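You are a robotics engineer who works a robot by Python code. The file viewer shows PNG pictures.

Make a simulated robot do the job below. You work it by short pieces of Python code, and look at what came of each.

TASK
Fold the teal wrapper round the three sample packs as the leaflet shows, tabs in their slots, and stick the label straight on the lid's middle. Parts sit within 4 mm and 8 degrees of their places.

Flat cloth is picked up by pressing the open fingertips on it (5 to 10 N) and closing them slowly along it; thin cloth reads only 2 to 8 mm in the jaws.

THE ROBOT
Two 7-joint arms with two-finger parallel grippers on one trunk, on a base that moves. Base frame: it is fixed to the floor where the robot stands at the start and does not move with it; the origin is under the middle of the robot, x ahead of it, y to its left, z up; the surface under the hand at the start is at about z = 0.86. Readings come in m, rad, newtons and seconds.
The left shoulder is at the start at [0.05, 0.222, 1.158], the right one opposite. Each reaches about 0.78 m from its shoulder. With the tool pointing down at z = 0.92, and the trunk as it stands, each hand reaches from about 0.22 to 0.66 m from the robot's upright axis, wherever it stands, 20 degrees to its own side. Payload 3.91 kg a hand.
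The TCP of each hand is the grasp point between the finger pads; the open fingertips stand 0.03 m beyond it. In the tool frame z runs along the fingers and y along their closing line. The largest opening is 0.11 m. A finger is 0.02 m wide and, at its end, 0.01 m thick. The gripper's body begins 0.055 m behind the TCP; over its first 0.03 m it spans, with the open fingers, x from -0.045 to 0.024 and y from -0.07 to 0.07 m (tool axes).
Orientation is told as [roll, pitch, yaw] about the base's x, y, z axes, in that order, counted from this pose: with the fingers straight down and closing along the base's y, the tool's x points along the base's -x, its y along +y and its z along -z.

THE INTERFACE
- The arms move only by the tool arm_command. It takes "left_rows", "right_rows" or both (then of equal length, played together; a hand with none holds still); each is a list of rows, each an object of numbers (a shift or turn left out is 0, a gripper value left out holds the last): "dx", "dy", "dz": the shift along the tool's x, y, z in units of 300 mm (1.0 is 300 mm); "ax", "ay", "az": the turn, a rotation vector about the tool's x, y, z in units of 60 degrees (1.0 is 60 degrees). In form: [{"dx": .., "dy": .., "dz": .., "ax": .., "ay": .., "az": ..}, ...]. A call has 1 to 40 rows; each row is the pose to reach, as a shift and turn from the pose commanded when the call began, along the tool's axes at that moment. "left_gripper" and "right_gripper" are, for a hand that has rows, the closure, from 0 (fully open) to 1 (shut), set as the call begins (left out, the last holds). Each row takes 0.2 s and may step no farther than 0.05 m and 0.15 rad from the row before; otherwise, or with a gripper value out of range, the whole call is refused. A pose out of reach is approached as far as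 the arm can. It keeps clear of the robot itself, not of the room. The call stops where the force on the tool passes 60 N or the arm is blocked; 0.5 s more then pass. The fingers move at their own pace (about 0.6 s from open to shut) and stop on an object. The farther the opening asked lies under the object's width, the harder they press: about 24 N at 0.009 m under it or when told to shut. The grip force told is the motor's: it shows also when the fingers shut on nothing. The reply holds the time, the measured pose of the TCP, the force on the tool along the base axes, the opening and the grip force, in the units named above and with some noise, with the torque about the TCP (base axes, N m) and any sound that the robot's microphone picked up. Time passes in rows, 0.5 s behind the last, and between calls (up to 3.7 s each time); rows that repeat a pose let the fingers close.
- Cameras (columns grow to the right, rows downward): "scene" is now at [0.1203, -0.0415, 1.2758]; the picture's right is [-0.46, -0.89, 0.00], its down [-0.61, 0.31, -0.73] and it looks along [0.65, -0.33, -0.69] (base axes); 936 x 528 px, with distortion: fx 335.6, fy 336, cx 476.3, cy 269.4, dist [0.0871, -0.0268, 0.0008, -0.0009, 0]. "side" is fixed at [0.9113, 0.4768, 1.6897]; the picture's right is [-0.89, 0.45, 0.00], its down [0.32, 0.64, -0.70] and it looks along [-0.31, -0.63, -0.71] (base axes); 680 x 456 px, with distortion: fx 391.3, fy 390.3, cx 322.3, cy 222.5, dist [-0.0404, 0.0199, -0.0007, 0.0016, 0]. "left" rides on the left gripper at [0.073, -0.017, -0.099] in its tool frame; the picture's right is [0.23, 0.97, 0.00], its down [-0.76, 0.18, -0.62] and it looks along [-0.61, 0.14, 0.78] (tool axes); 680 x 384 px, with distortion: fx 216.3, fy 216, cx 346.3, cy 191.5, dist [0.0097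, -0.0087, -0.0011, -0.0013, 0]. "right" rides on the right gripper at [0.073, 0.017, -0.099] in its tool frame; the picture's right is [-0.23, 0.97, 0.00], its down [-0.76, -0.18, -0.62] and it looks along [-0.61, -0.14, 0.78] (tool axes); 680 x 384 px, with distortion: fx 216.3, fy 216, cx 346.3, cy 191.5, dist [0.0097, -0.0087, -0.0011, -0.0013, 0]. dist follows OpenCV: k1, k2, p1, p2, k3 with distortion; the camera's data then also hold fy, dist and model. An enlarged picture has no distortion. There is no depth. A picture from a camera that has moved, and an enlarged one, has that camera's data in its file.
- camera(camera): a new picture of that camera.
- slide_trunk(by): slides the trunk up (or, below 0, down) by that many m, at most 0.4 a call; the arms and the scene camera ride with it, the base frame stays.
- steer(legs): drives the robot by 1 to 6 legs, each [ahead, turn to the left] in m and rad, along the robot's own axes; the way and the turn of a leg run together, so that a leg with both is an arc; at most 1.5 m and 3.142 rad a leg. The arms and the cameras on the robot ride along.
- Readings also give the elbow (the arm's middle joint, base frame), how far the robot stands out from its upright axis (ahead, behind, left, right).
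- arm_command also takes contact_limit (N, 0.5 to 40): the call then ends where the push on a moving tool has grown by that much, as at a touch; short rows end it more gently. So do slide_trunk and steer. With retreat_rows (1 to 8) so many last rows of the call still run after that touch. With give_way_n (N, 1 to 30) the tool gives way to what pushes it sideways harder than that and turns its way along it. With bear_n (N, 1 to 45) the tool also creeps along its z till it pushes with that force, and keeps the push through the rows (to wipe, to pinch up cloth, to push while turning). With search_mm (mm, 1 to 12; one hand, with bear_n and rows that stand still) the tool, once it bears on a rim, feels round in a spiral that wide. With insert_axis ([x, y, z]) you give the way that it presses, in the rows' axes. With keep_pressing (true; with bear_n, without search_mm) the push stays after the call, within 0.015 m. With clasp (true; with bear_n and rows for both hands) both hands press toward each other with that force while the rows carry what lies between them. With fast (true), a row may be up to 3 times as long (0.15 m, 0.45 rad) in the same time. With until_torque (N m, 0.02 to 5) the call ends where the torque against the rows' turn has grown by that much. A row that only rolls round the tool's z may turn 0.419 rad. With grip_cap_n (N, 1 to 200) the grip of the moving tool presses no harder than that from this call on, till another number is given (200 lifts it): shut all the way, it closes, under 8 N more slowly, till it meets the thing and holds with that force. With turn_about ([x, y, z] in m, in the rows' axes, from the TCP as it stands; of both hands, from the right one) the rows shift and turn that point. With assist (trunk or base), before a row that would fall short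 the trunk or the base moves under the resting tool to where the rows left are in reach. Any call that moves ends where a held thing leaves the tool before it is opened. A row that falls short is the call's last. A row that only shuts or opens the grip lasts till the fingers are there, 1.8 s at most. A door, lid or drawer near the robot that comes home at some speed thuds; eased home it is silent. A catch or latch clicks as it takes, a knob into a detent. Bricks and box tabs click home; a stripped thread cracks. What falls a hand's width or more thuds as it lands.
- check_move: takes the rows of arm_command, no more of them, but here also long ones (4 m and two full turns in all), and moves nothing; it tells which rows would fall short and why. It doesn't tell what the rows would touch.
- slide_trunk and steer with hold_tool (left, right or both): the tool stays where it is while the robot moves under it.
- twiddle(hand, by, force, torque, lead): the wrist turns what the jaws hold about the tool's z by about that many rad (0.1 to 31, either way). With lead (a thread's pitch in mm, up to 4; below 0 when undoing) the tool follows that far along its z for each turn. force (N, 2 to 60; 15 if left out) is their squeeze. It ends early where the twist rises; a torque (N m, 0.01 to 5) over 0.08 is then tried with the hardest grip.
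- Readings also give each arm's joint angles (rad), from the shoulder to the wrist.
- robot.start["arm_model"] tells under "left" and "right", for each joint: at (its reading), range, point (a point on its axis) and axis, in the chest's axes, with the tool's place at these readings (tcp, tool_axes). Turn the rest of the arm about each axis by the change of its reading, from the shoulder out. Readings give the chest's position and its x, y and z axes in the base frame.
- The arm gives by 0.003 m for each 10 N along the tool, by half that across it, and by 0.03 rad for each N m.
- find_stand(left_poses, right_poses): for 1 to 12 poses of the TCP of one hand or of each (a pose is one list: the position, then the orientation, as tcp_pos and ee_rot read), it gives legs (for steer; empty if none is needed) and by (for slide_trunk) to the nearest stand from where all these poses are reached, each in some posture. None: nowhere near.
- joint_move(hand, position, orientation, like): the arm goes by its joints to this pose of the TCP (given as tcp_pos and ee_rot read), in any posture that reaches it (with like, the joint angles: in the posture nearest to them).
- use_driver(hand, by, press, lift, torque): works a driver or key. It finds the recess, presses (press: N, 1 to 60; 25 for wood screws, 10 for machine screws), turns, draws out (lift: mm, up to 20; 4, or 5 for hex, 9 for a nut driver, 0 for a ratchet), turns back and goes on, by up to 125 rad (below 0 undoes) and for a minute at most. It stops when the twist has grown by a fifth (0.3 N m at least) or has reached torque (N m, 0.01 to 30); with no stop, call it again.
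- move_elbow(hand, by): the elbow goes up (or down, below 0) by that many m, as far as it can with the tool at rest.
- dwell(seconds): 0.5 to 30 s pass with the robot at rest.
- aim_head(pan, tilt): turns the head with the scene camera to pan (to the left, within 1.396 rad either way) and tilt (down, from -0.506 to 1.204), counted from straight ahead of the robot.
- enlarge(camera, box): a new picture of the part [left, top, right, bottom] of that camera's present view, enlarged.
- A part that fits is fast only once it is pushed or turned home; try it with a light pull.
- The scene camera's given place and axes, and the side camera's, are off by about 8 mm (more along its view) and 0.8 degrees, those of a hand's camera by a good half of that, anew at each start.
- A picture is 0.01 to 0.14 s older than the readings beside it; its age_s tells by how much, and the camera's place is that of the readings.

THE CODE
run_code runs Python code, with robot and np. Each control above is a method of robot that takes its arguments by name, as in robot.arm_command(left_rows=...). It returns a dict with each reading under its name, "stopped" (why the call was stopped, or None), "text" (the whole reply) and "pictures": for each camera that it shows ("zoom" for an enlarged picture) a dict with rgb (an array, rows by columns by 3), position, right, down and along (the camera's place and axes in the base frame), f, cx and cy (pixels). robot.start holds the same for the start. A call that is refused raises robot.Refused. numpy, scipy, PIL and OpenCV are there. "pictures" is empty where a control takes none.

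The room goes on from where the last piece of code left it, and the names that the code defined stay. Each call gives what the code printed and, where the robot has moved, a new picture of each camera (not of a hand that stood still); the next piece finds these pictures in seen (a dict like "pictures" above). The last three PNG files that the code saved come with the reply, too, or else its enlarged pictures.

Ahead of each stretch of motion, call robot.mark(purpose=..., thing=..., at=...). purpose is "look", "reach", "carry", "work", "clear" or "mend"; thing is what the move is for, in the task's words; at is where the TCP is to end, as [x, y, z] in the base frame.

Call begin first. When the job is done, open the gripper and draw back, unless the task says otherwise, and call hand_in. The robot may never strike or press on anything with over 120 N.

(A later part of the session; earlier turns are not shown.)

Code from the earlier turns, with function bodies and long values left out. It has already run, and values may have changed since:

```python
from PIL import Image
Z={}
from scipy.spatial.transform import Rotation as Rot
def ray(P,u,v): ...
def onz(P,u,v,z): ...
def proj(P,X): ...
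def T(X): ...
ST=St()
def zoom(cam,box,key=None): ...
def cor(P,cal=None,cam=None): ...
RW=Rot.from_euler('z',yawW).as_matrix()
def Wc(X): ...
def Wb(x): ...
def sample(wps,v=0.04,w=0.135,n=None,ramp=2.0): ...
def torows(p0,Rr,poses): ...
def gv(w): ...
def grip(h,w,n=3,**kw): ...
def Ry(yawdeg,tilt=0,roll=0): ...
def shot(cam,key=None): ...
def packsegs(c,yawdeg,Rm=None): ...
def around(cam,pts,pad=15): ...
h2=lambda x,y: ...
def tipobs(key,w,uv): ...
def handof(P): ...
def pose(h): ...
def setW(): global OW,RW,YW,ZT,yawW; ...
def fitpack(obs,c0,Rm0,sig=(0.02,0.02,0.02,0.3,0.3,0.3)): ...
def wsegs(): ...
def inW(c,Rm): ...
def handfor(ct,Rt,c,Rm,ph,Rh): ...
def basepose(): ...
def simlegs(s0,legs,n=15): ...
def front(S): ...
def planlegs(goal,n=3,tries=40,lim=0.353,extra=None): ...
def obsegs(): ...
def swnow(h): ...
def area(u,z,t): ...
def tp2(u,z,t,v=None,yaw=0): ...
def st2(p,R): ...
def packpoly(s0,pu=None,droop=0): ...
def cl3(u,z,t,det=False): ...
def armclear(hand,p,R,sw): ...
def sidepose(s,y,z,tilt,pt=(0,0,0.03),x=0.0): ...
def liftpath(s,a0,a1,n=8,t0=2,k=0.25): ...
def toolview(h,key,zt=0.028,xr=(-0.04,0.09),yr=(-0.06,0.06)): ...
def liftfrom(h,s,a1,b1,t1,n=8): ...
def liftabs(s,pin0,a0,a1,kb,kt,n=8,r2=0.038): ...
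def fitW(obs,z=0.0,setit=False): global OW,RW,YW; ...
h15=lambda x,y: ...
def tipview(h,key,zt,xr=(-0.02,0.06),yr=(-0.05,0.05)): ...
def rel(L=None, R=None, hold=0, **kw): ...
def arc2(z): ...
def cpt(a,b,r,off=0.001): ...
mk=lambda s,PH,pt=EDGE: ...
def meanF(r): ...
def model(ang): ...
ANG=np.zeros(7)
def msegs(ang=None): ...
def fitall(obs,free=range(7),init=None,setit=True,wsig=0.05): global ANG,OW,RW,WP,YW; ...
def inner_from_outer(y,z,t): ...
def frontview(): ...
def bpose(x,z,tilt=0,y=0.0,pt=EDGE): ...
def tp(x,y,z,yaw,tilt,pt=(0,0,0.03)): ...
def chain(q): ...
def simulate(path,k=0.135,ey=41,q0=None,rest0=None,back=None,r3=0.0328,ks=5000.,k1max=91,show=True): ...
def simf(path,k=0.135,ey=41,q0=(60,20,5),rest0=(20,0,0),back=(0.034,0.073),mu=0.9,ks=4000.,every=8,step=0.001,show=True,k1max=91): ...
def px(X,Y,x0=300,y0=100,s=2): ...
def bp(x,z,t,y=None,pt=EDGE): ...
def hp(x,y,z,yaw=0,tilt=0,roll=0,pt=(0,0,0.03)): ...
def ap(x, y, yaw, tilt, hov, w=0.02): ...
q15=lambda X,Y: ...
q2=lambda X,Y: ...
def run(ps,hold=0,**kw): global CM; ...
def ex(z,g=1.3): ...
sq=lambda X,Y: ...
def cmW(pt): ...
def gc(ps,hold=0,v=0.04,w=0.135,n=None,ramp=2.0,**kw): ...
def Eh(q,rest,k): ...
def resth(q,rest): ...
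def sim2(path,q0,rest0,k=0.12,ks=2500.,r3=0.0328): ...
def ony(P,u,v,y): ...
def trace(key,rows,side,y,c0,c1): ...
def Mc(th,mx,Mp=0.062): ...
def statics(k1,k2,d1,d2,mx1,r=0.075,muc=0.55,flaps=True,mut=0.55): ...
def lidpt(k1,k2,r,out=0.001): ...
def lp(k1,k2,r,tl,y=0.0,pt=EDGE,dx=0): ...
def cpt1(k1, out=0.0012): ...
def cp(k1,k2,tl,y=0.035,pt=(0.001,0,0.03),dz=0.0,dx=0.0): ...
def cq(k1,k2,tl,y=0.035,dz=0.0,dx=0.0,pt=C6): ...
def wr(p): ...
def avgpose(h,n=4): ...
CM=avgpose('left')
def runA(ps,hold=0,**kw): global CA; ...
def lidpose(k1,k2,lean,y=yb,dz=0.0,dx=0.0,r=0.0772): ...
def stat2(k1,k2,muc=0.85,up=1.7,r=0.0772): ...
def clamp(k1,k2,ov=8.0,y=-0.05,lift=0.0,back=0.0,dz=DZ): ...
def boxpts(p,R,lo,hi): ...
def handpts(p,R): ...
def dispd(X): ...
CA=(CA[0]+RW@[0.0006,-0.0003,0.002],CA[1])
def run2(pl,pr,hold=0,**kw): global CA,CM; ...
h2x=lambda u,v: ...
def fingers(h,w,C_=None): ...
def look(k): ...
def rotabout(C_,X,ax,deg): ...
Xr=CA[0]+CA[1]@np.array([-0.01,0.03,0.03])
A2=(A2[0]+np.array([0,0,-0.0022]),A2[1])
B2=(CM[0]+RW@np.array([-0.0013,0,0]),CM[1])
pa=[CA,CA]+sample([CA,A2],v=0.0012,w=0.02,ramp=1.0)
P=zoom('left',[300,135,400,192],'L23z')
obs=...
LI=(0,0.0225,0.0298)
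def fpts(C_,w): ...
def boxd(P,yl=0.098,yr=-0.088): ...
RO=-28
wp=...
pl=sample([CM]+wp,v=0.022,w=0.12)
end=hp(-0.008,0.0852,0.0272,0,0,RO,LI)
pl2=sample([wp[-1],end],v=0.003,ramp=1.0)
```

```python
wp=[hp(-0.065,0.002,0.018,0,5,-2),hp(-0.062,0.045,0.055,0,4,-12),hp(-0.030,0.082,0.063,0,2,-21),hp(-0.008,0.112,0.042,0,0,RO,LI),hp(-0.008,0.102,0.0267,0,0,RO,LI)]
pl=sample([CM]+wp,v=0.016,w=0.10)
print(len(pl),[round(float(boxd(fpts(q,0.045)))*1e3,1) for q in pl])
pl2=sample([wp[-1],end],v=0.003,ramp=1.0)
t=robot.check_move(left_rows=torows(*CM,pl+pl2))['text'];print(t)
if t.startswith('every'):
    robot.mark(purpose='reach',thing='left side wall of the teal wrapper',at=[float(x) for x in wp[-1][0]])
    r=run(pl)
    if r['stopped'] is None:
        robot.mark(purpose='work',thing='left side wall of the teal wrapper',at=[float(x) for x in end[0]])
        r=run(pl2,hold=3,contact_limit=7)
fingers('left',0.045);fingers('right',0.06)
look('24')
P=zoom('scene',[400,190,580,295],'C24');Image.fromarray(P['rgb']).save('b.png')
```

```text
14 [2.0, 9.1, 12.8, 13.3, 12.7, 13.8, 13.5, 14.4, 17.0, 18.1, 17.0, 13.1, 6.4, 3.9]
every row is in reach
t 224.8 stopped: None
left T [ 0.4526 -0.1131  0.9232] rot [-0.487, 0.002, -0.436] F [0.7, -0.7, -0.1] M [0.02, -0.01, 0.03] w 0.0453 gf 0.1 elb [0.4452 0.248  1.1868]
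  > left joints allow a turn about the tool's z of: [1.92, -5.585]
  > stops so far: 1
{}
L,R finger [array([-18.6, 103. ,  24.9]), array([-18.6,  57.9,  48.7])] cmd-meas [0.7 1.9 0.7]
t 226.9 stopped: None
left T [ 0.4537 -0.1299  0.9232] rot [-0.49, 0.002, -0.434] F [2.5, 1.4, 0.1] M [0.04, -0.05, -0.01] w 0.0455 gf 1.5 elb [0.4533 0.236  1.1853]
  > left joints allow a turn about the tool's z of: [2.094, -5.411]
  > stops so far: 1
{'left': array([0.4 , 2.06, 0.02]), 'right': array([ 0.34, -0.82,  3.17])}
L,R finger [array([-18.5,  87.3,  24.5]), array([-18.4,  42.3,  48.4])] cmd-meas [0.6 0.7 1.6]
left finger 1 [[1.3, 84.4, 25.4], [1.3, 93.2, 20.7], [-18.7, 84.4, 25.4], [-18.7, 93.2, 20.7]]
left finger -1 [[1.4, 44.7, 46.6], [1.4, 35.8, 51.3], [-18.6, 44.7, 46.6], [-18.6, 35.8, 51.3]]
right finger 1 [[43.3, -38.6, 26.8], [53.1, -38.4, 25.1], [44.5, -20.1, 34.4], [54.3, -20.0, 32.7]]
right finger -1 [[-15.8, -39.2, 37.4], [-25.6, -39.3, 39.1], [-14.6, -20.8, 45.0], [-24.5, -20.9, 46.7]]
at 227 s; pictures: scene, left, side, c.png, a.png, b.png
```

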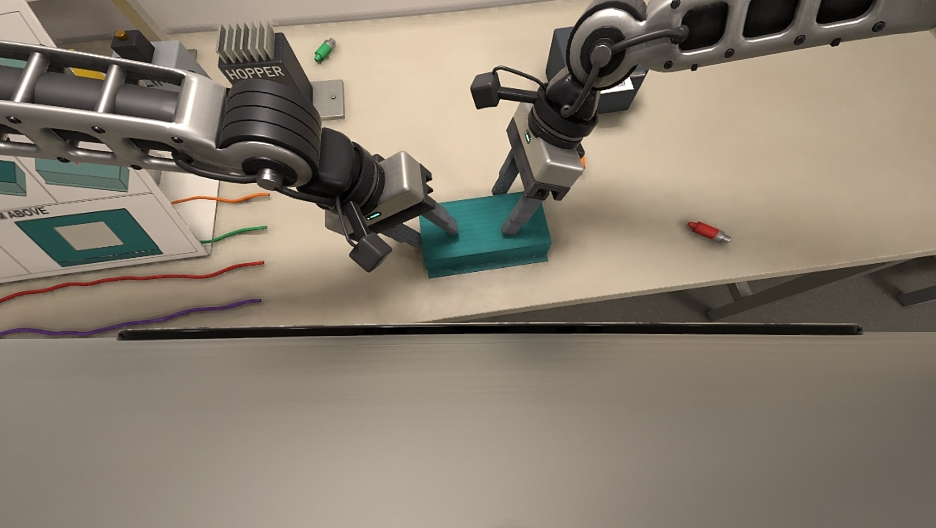

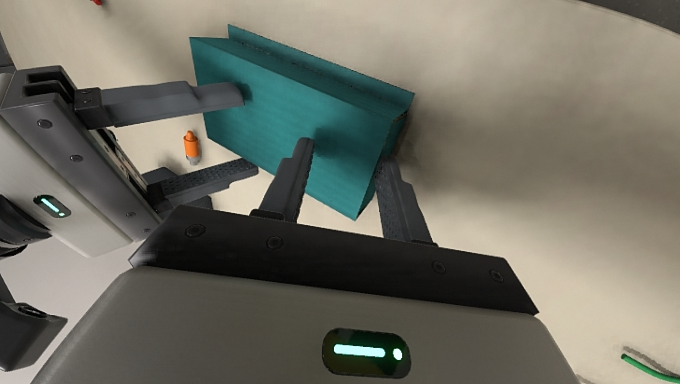

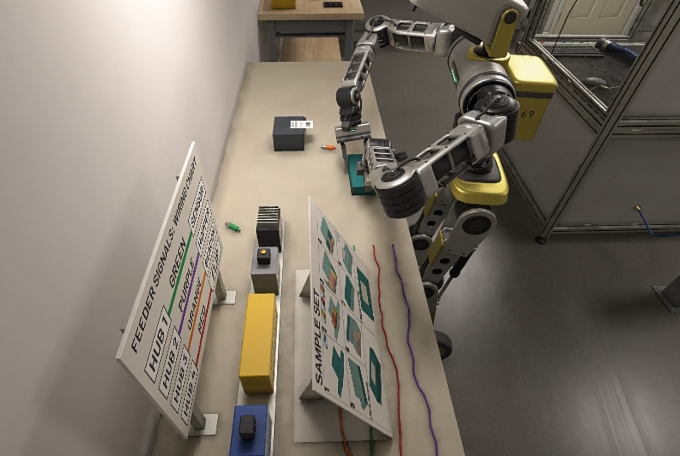

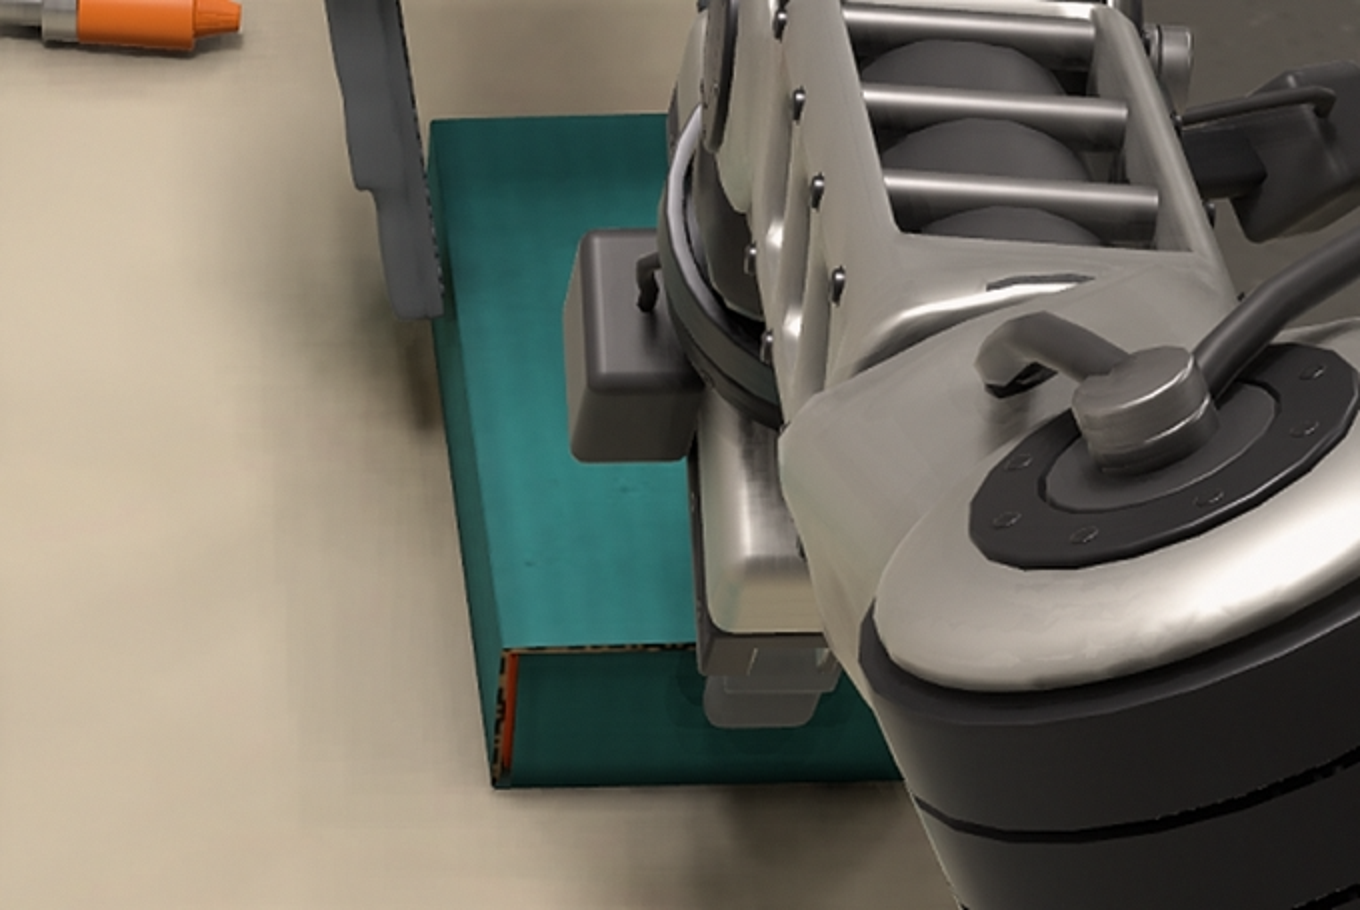

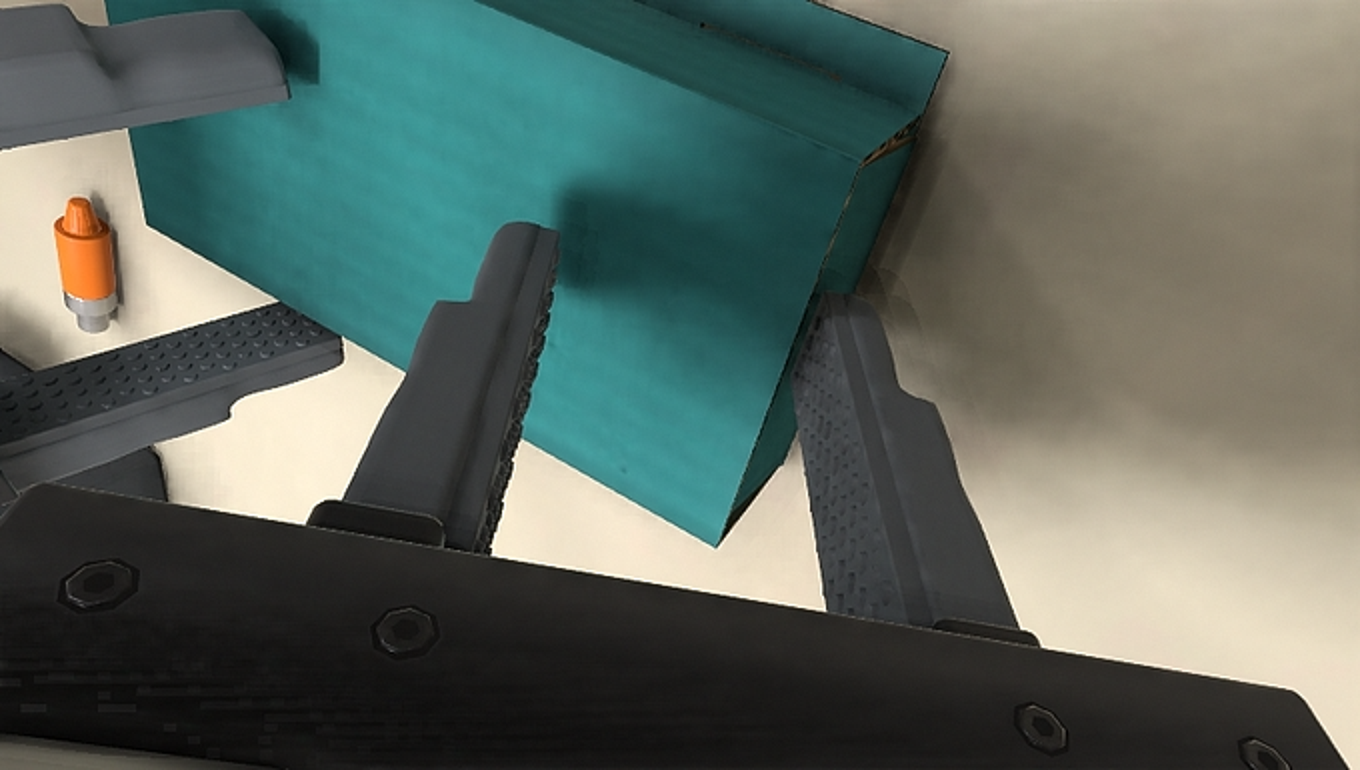

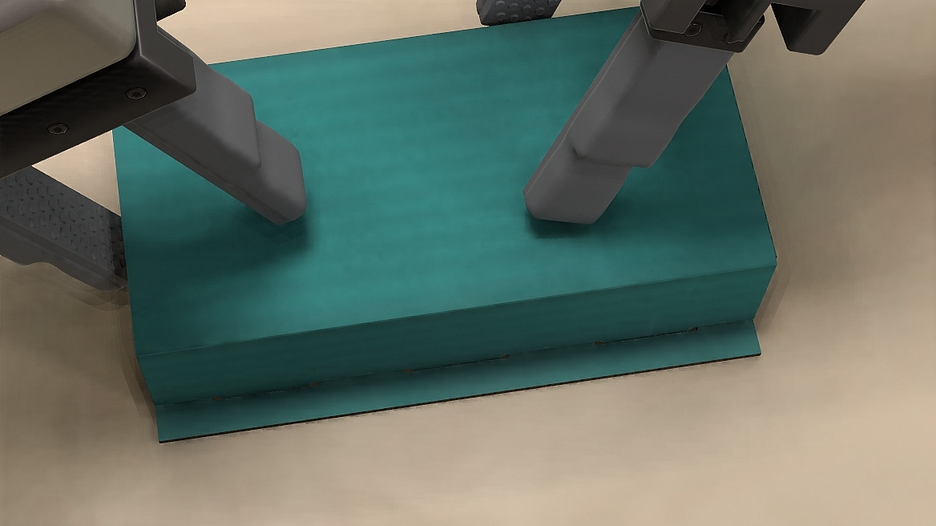

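```python
P=zoom('left',[370,85,440,130],'L24z');Image.fromarray(np.clip(P['rgb']*1.5,0,255).astype(np.uint8)).resize((P['rgb'].shape[1]*2,P['rgb'].shape[0]*2),Image.BICUBIC).save('a.png')
c=proj(cor(Z['Sf']),Wb([0.02,0.087,0.018]))[0]
P=zoom('side',[c[0]-15,c[1]-10,c[0]+15,c[1]+10],'S24z');Image.fromarray(P['rgb']).resize((P['rgb'].shape[1]*2,P['rgb'].shape[0]*2),Image.BICUBIC).save('c.png')
P=zoom('scene',[520,215,580,270],'C24z');Image.fromarray(P['rgb']).save('b.png')
print(Wc(Z['L24z']['position']),Wc(Z['C24z']['position']),Wc(Z['S24z']['position']))
```

```text
[-0.0814  0.1102  0.158 ] [-0.2217  0.0385  0.4621] [0.1662 1.0248 0.8296]
at 227 s; pictures: a.png, c.png, b.png
```

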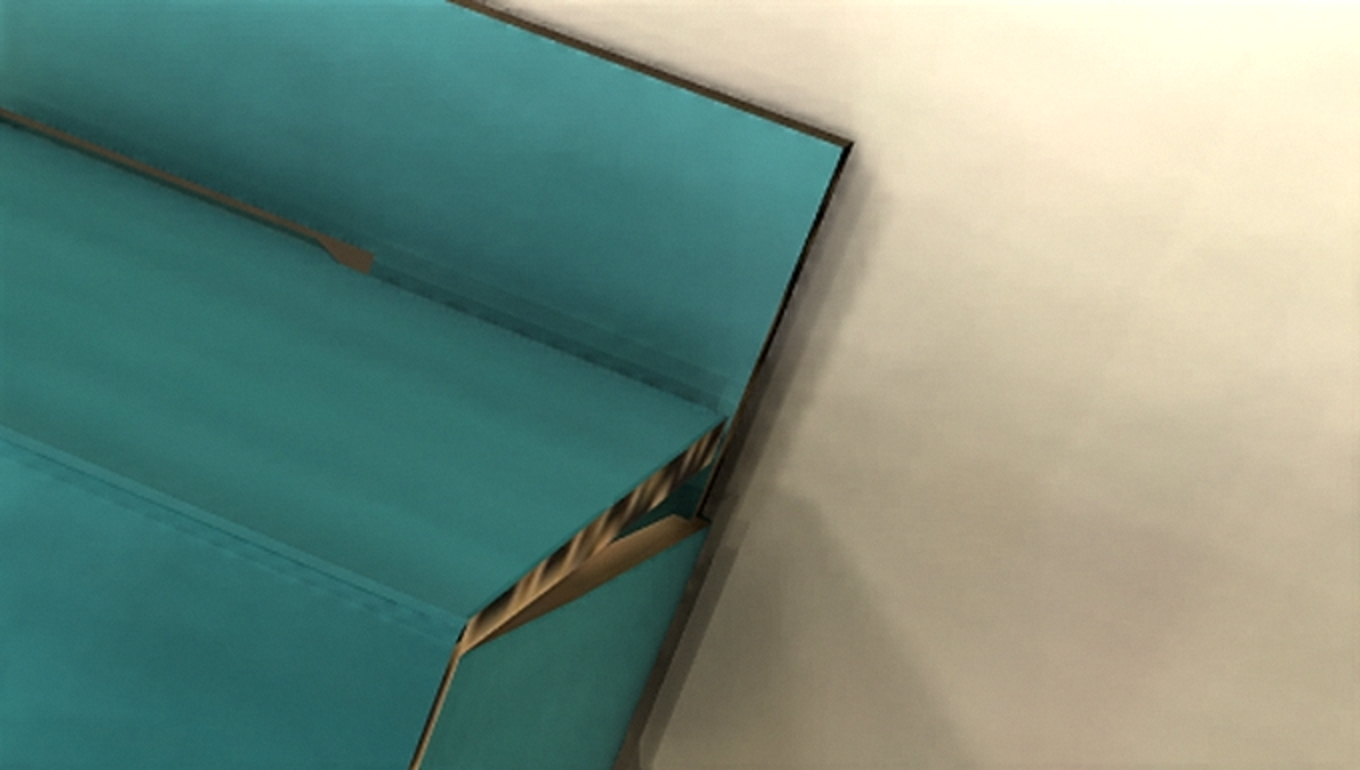

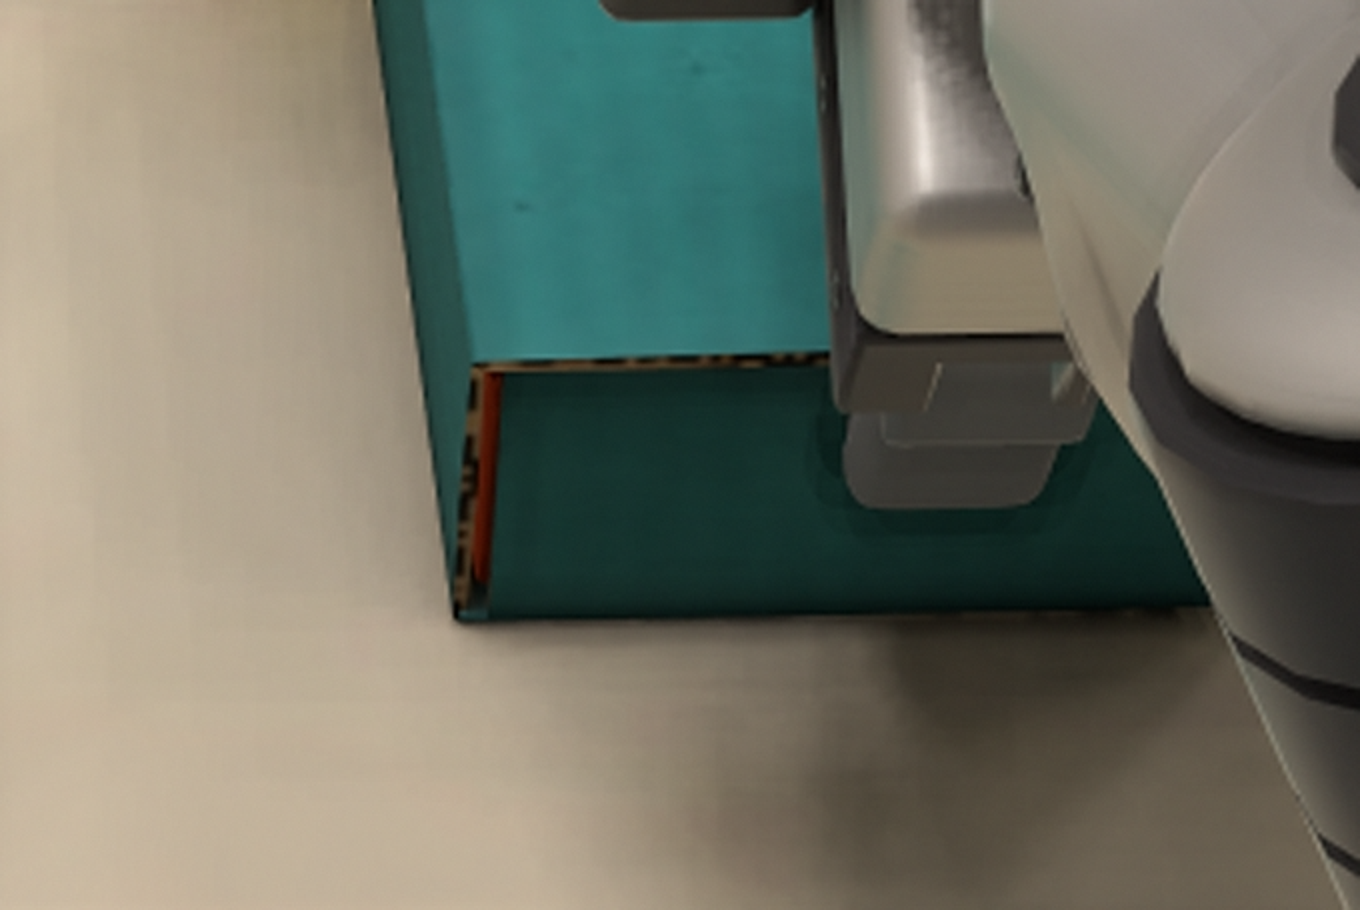

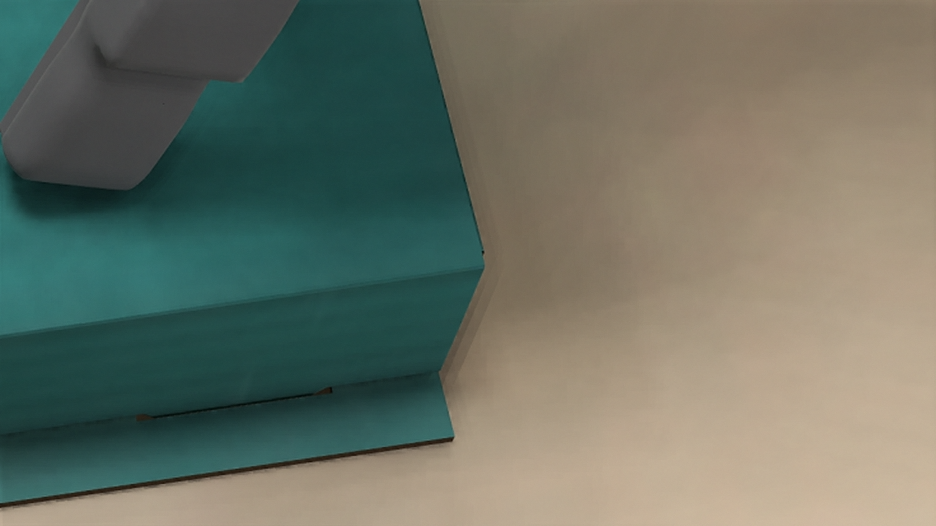

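```python
def onx(P,u,v,x):
    o,d=ray(P,u,v);o=Wc(o);d=RW.T@d;return o+d*(x-o[0])/d[0]
def wallang(key,a,b,x=-0.0395):
    P=cor(Z[key]);A,B_=onx(P,*h2x(*a),x),onx(P,*h2x(*b),x);d=B_-A;print((A*1e3).round(1),(B_*1e3).round(1),'angle',np.degrees(np.arctan2(d[2],d[1])).round(1))
wallang('L24z',(707,523),(465,652));wallang('L24z',(723,419),(467,620),-0.044)
bk=hp(-0.008,0.0965,0.0272,0,0,RO,LI)
robot.mark(purpose='clear',thing='left side wall of the teal wrapper',at=[float(x) for x in bk[0]])
r=run(sample([CM,bk],v=0.002,ramp=1.0),hold=1)
P=zoom('left',[350,75,430,125],'L25z');Image.fromarray(np.clip(P['rgb']*1.5,0,255).astype(np.uint8)).resize((P['rgb'].shape[1]*2,P['rgb'].shape[0]*2),Image.BICUBIC).save('a.png')
c=proj(cor(Z['Sf']),Wb([0.02,0.087,0.018]))[0]
P=zoom('side',[c[0]-15,c[1]-10,c[0]+15,c[1]+10],'S25z');Image.fromarray(P['rgb']).resize((P['rgb'].shape[1]*2,P['rgb'].shape[0]*2),Image.BICUBIC).save('c.png')
P=zoom('scene',[400,190,580,295],'C25');Image.fromarray(P['rgb']).save('b.png')
```

```text
[-39.5  85.4  -3.9] [-39.5  83.3  23.4] angle 94.3
[-44.   84.6  -2. ] [-44.   85.2  34.3] angle 89.1
t 228.6 stopped: None
left T [ 0.4534 -0.1182  0.9246] rot [-0.492, 0.002, -0.434] F [0.7, -0.2, -0.2] M [0.0, 0.06, -0.02] w 0.0453 gf 0.1 elb [0.4452 0.2458 1.1852]
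  > left joints allow a turn about the tool's z of: [2.094, -5.585]
  > stops so far: 1
{}
L,R finger [array([-18.4,  98.2,  25.7]), array([-18.3,  53.2,  49.8])] cmd-meas [0.4 1.  0.3]
at 229 s; pictures: scene, left, side, a.png, c.png, b.png
```

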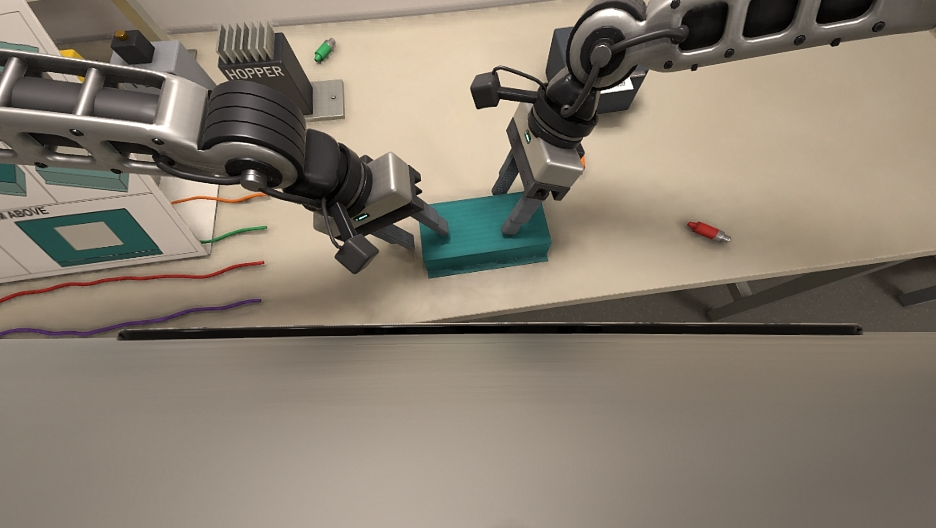

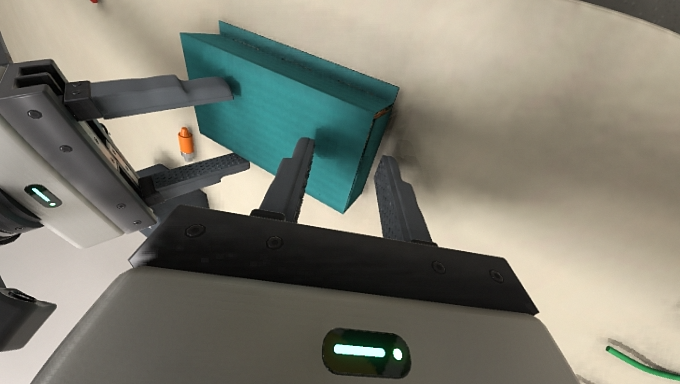

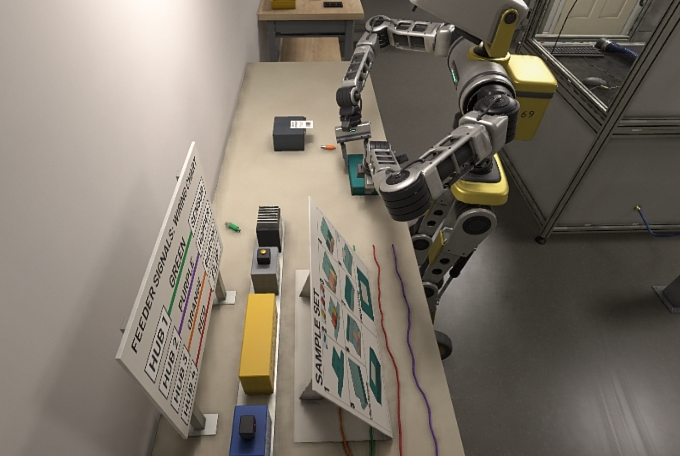

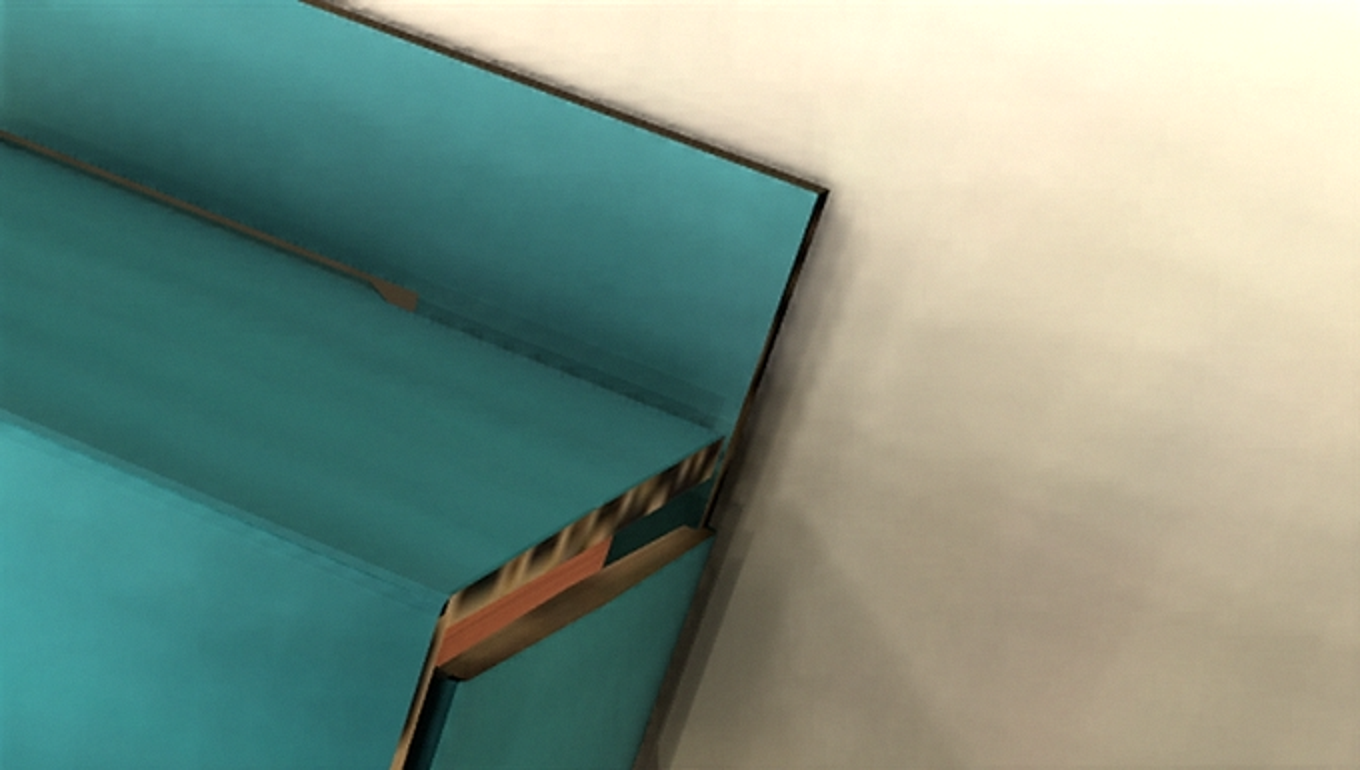

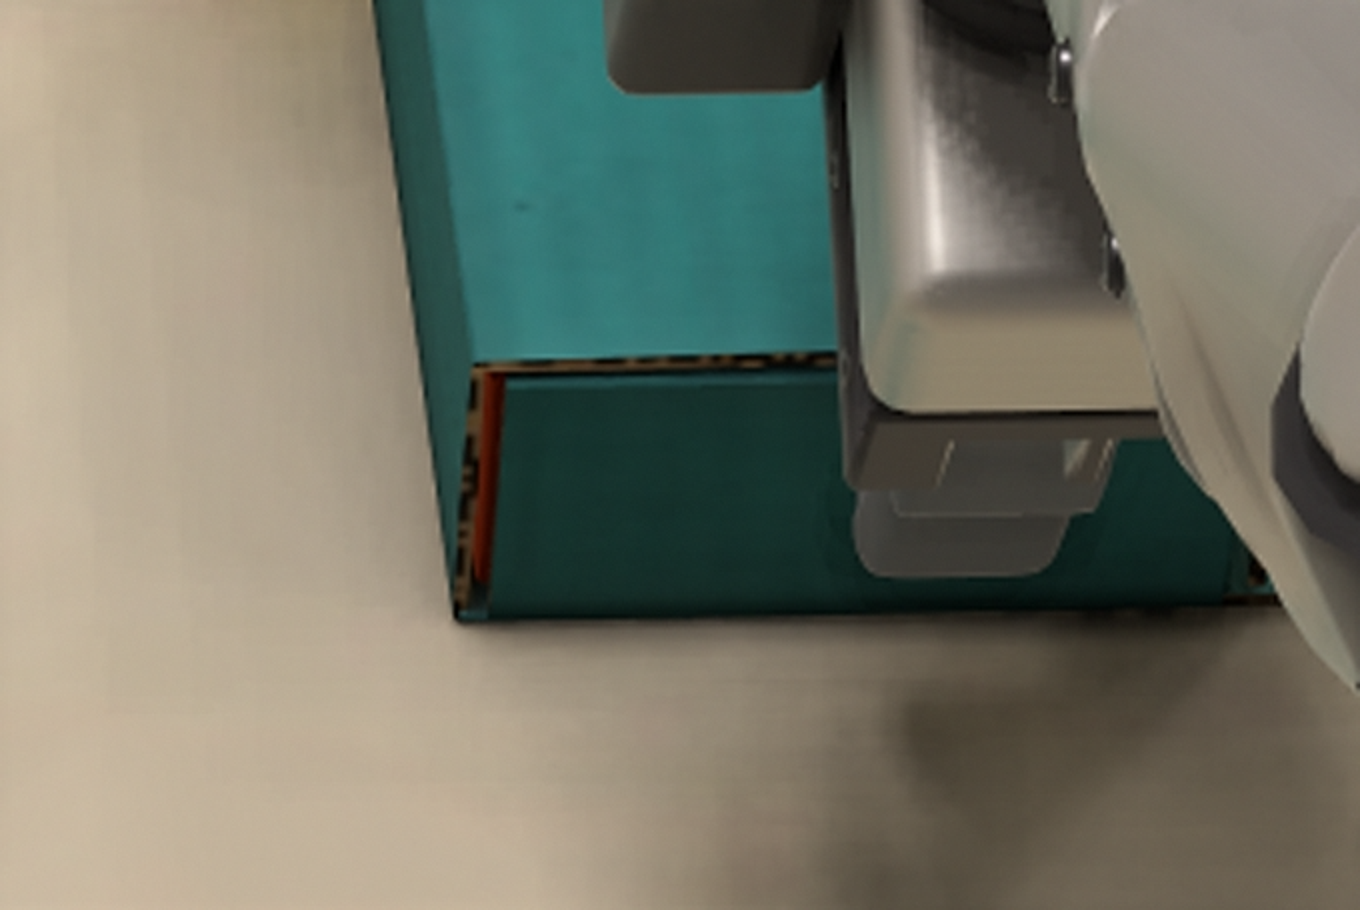

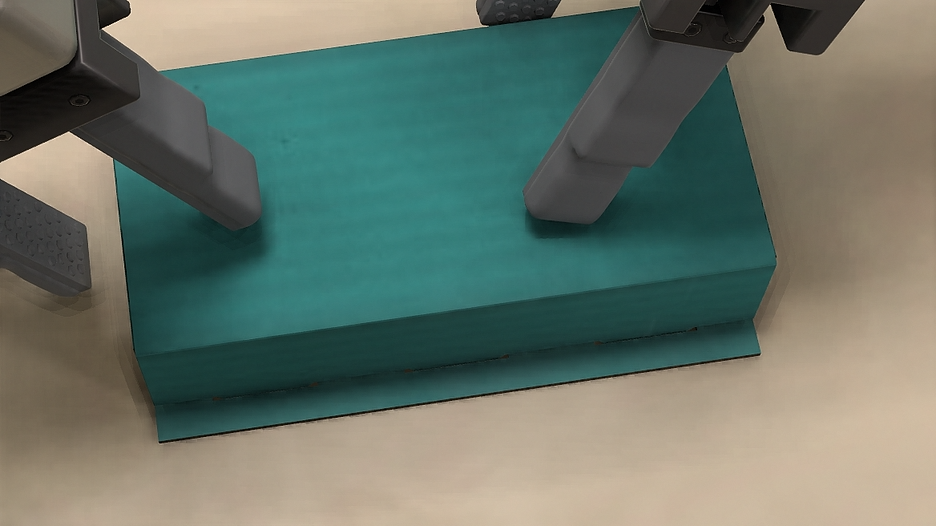

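```python
wallang('L25z',(712,535),(457,680));wallang('L25z',(720,437),(450,598),-0.044)
P=zoom('side',[265,105,335,152],'Sd');Image.fromarray(P['rgb']).resize((P['rgb'].shape[1]*2,P['rgb'].shape[0]*2),Image.BICUBIC).save('a.png')
Image.fromarray(Z['lab']['rgb']).save('b.png')
P=zoom('side',[300,195,410,440],'Sl');Image.fromarray(P['rgb']).resize((P['rgb'].shape[1]*2,P['rgb'].shape[0]*2),Image.BICUBIC).save('c.png')
for k in('lab','r1','r2','Rd1','Rd2','Rd3','LF','LL','R0','L0'): print(k,Z[k]['cam'],Z[k]['rgb'].shape,T(np.array(Z[k]['position'])))
```

```text
[-39.5  84.8  -2.3] [-39.5  84.7  30.7] angle 90.3
[-44.   83.9  -0.9] [-44.   84.9  35.9] angle 88.4
lab scene (526, 936, 3) [0.1266 0.0131 1.2758]
r1 right (385, 680, 3) [ 0.3999 -0.2318  1.2811]
r2 right (385, 680, 3) [ 0.3999 -0.2318  1.2811]
Rd1 left (385, 680, 3) [ 0.8159 -0.1766  1.0484]
Rd2 left (385, 680, 3) [ 0.5168 -0.2636  1.0391]
Rd3 left (385, 680, 3) [ 0.5165 -0.2636  0.995 ]
LF left (385, 680, 3) [ 0.4878 -0.1482  1.316 ]
LL left (385, 680, 3) [0.5582 0.344  1.3179]
R0 right (384, 680, 3) [ 0.3999 -0.2318  1.2811]
L0 left (384, 680, 3) [0.3203 0.0918 1.2368]
at 229 s; pictures: a.png, b.png, c.png
```

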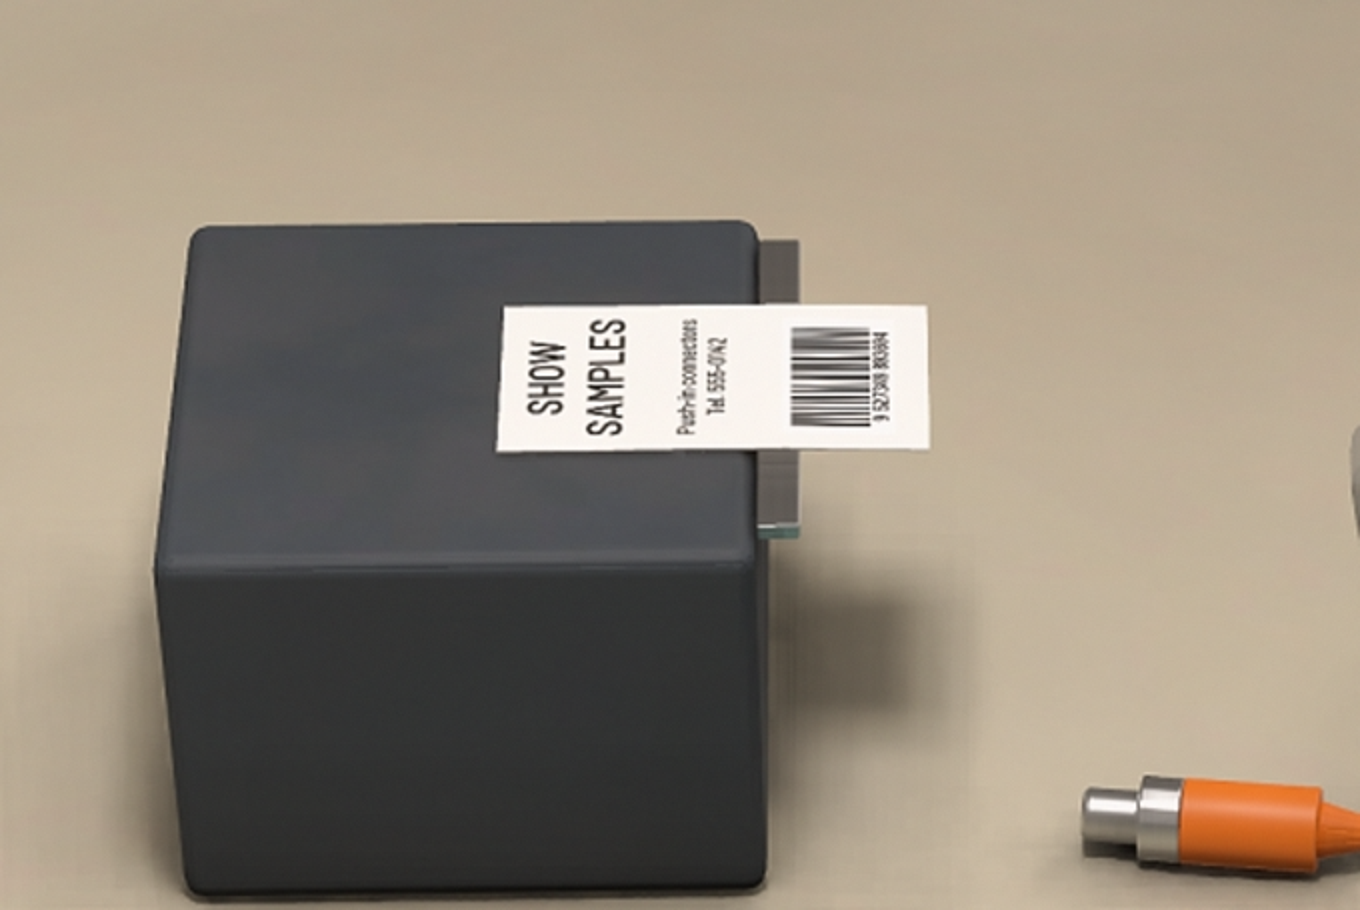

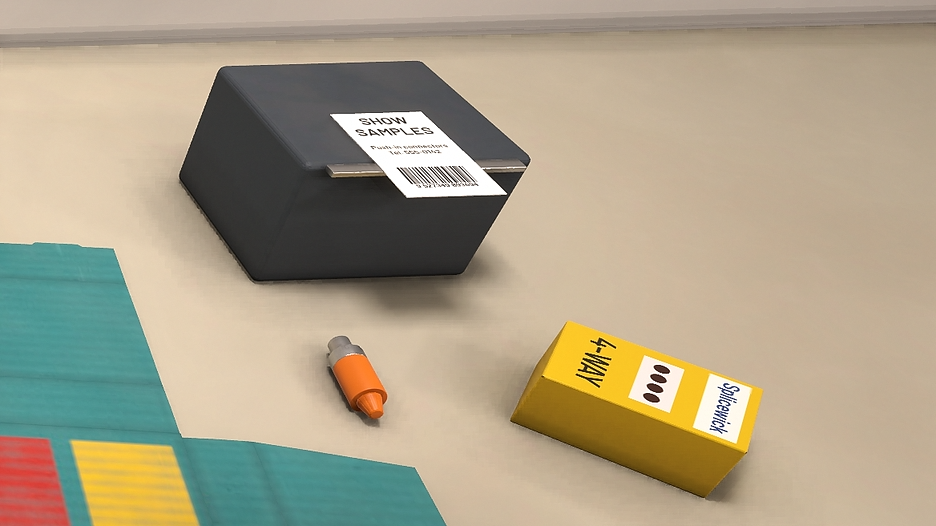

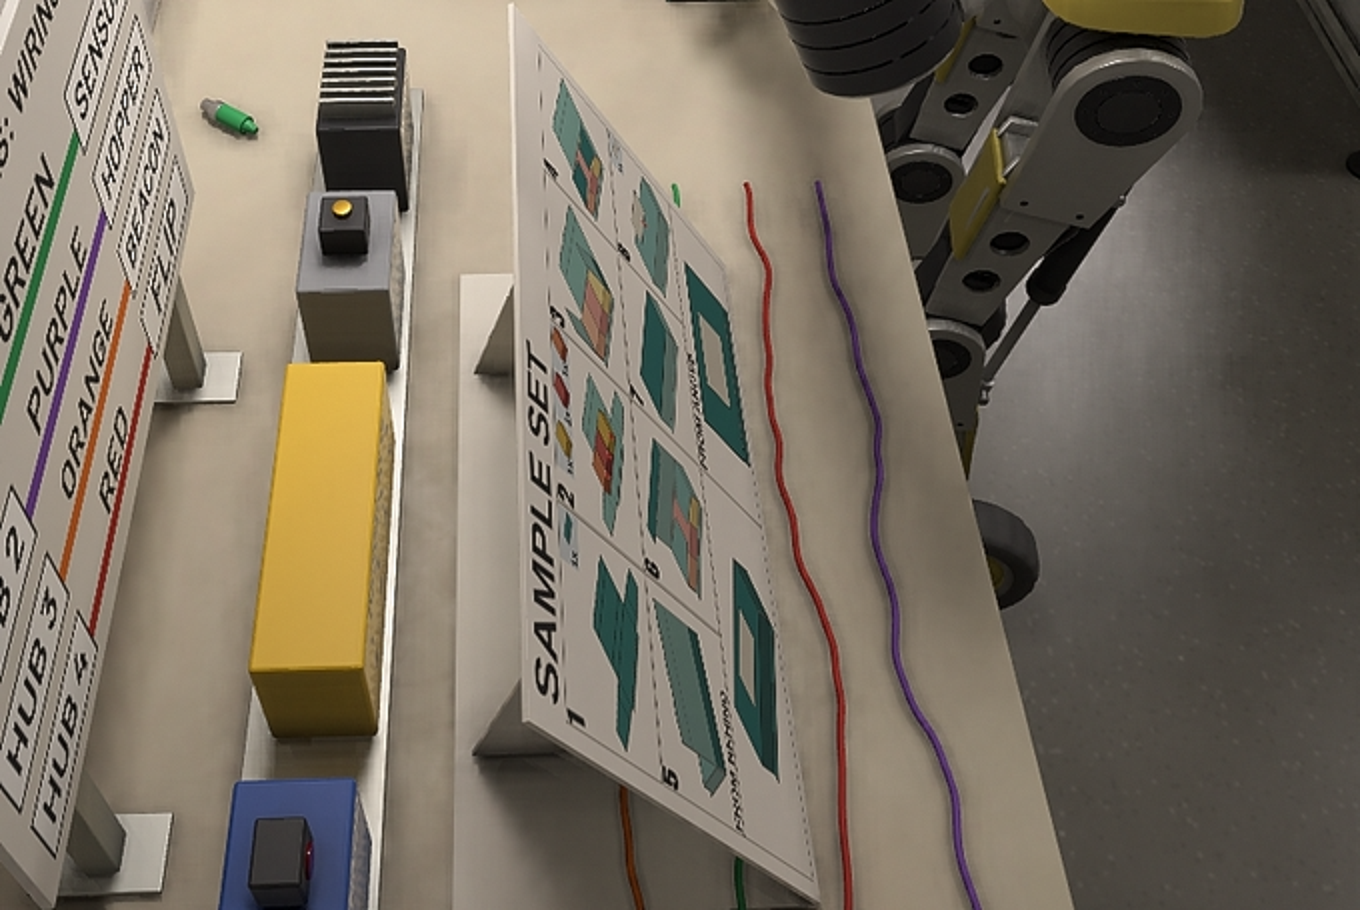

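```python
Image.fromarray(Z['LL']['rgb']).resize((1360,770),Image.BICUBIC).save('a.png')
P=zoom('scene',[0,110,200,280],'Cl');Image.fromarray(P['rgb']).save('b.png')
Ps=cor(Z['Sd'])
for n,(u,v,z) in dict(connback=(1083,815,0.866),connfront=(1322,830,0.866),lTL=(497,451,0.9335),lTR=(504,306,0.9335),lBL=(930,448,0.9335),lBR=(927,306,0.9335),plateL=(800,523,0.9325),plateR=(800,240,0.9325)).items():
    X=onz(Ps,*h2x(u,v),z);print(n,T(X),Wc(X).round(4))
print(ST.r['right_joint_angles'] if 'right_joint_angles' in ST.r else [k for k in ST.r])
print([j['range'] for j in robot.start['arm_model']['right']['joints']] if 'joints' in robot.start['arm_model']['right'] else robot.start['arm_model']['right'])
```

```text
connback [ 0.5957 -0.3824  0.866 ] [ 0.1338 -0.1744  0.0059]
connfront [ 0.5506 -0.3764  0.866 ] [ 0.0886 -0.1682  0.0059]
lTL [ 0.7037 -0.4039  0.9335] [ 0.2417 -0.1961  0.0734]
lTR [ 0.7039 -0.4544  0.9335] [ 0.2417 -0.2466  0.0734]
lBL [ 0.6236 -0.4029  0.9335] [ 0.1615 -0.1949  0.0734]
lBR [ 0.6236 -0.4524  0.9335] [ 0.1614 -0.2444  0.0734]
plateL [ 0.6477 -0.3799  0.9325] [ 0.1857 -0.1719  0.0724]
plateR [ 0.6477 -0.4786  0.9325] [ 0.1855 -0.2707  0.0724]
['stopped', 'text', 'clock', 'left_tcp_pos', 'left_ee_rot', 'left_wrist_force', 'left_wrist_torque', 'left_gripper_width', 'left_gripper_force', 'left_joint angles', 'left_elbow', 'right_tcp_pos', 'right_ee_rot', 'right_wrist_force', 'right_wrist_torque', 'right_gripper_width', 'right_gripper_force', 'right_joint angles', 'right_elbow', 'trunk travel left (down, up)', 'robot x, y, heading', 'stands out', 'chest position', 'chest axes', 'head pan, tilt', 'pictures', 'arm_model', 'stops so far', 'stopped in leg 1', "right joints allow a turn about the tool's z of", 'left_mean force', 'right_mean force', "left joints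 allow a turn about the tool's z of", 'stopped in row 5 (right hand)', 'cut short', 'stopped in row 5 (left hand)', 'stopped in row 8 (left hand)', 'stopped in row 7 (right hand)', 'left hand out of reach, approached as far as the arm can', 'heard']
{'at': [-0.14521, 1.94936, 0.59463, 1.78739, -1.08769, 1.88373, -2.70683], 'range': [[-1.15192, 2.96706], [-0.40143, 2.56563], [-2.56563, 2.56563], [0.03491, 2.51327], [-2.86234, 2.86234], [-2.00713, 2.00713], [-3.00197, 3.00197]], 'point': [[0.05, -0.1578, 0.0], [0.05, -0.2222, 0.0], [0.0548, -0.3052, 0.0326], [0.0838, -0.4946, 0.1167], [0.1682, -0.4748, 0.1539], [0.3371, -0.3961, 0.2141], [0.3371, -0.3962, 0.1591]], 'axis': [[0.0, -1.0, 0.0], [-0.9895, 0.0, 0.1447], [0.0535, -0.9292, 0.3657], [-0.4428, 0.3062, 0.8427], [0.8626, 0.4019, 0.3073], [-0.4223, 0.9064, 0.0], [-0.0005, -0.0003, -1.0]], 'slides': [False, False, False, False, False, False, False], 'tcp': [0.337, -0.3962, 0.0241], 'tool_axes': [[-1.0, -0.0012, 0.0005], [-0.0012, 1.0, -0.0003], [-0.0005, -0.0003, -1.0]]}
at 229 s; pictures: a.png, b.png
```

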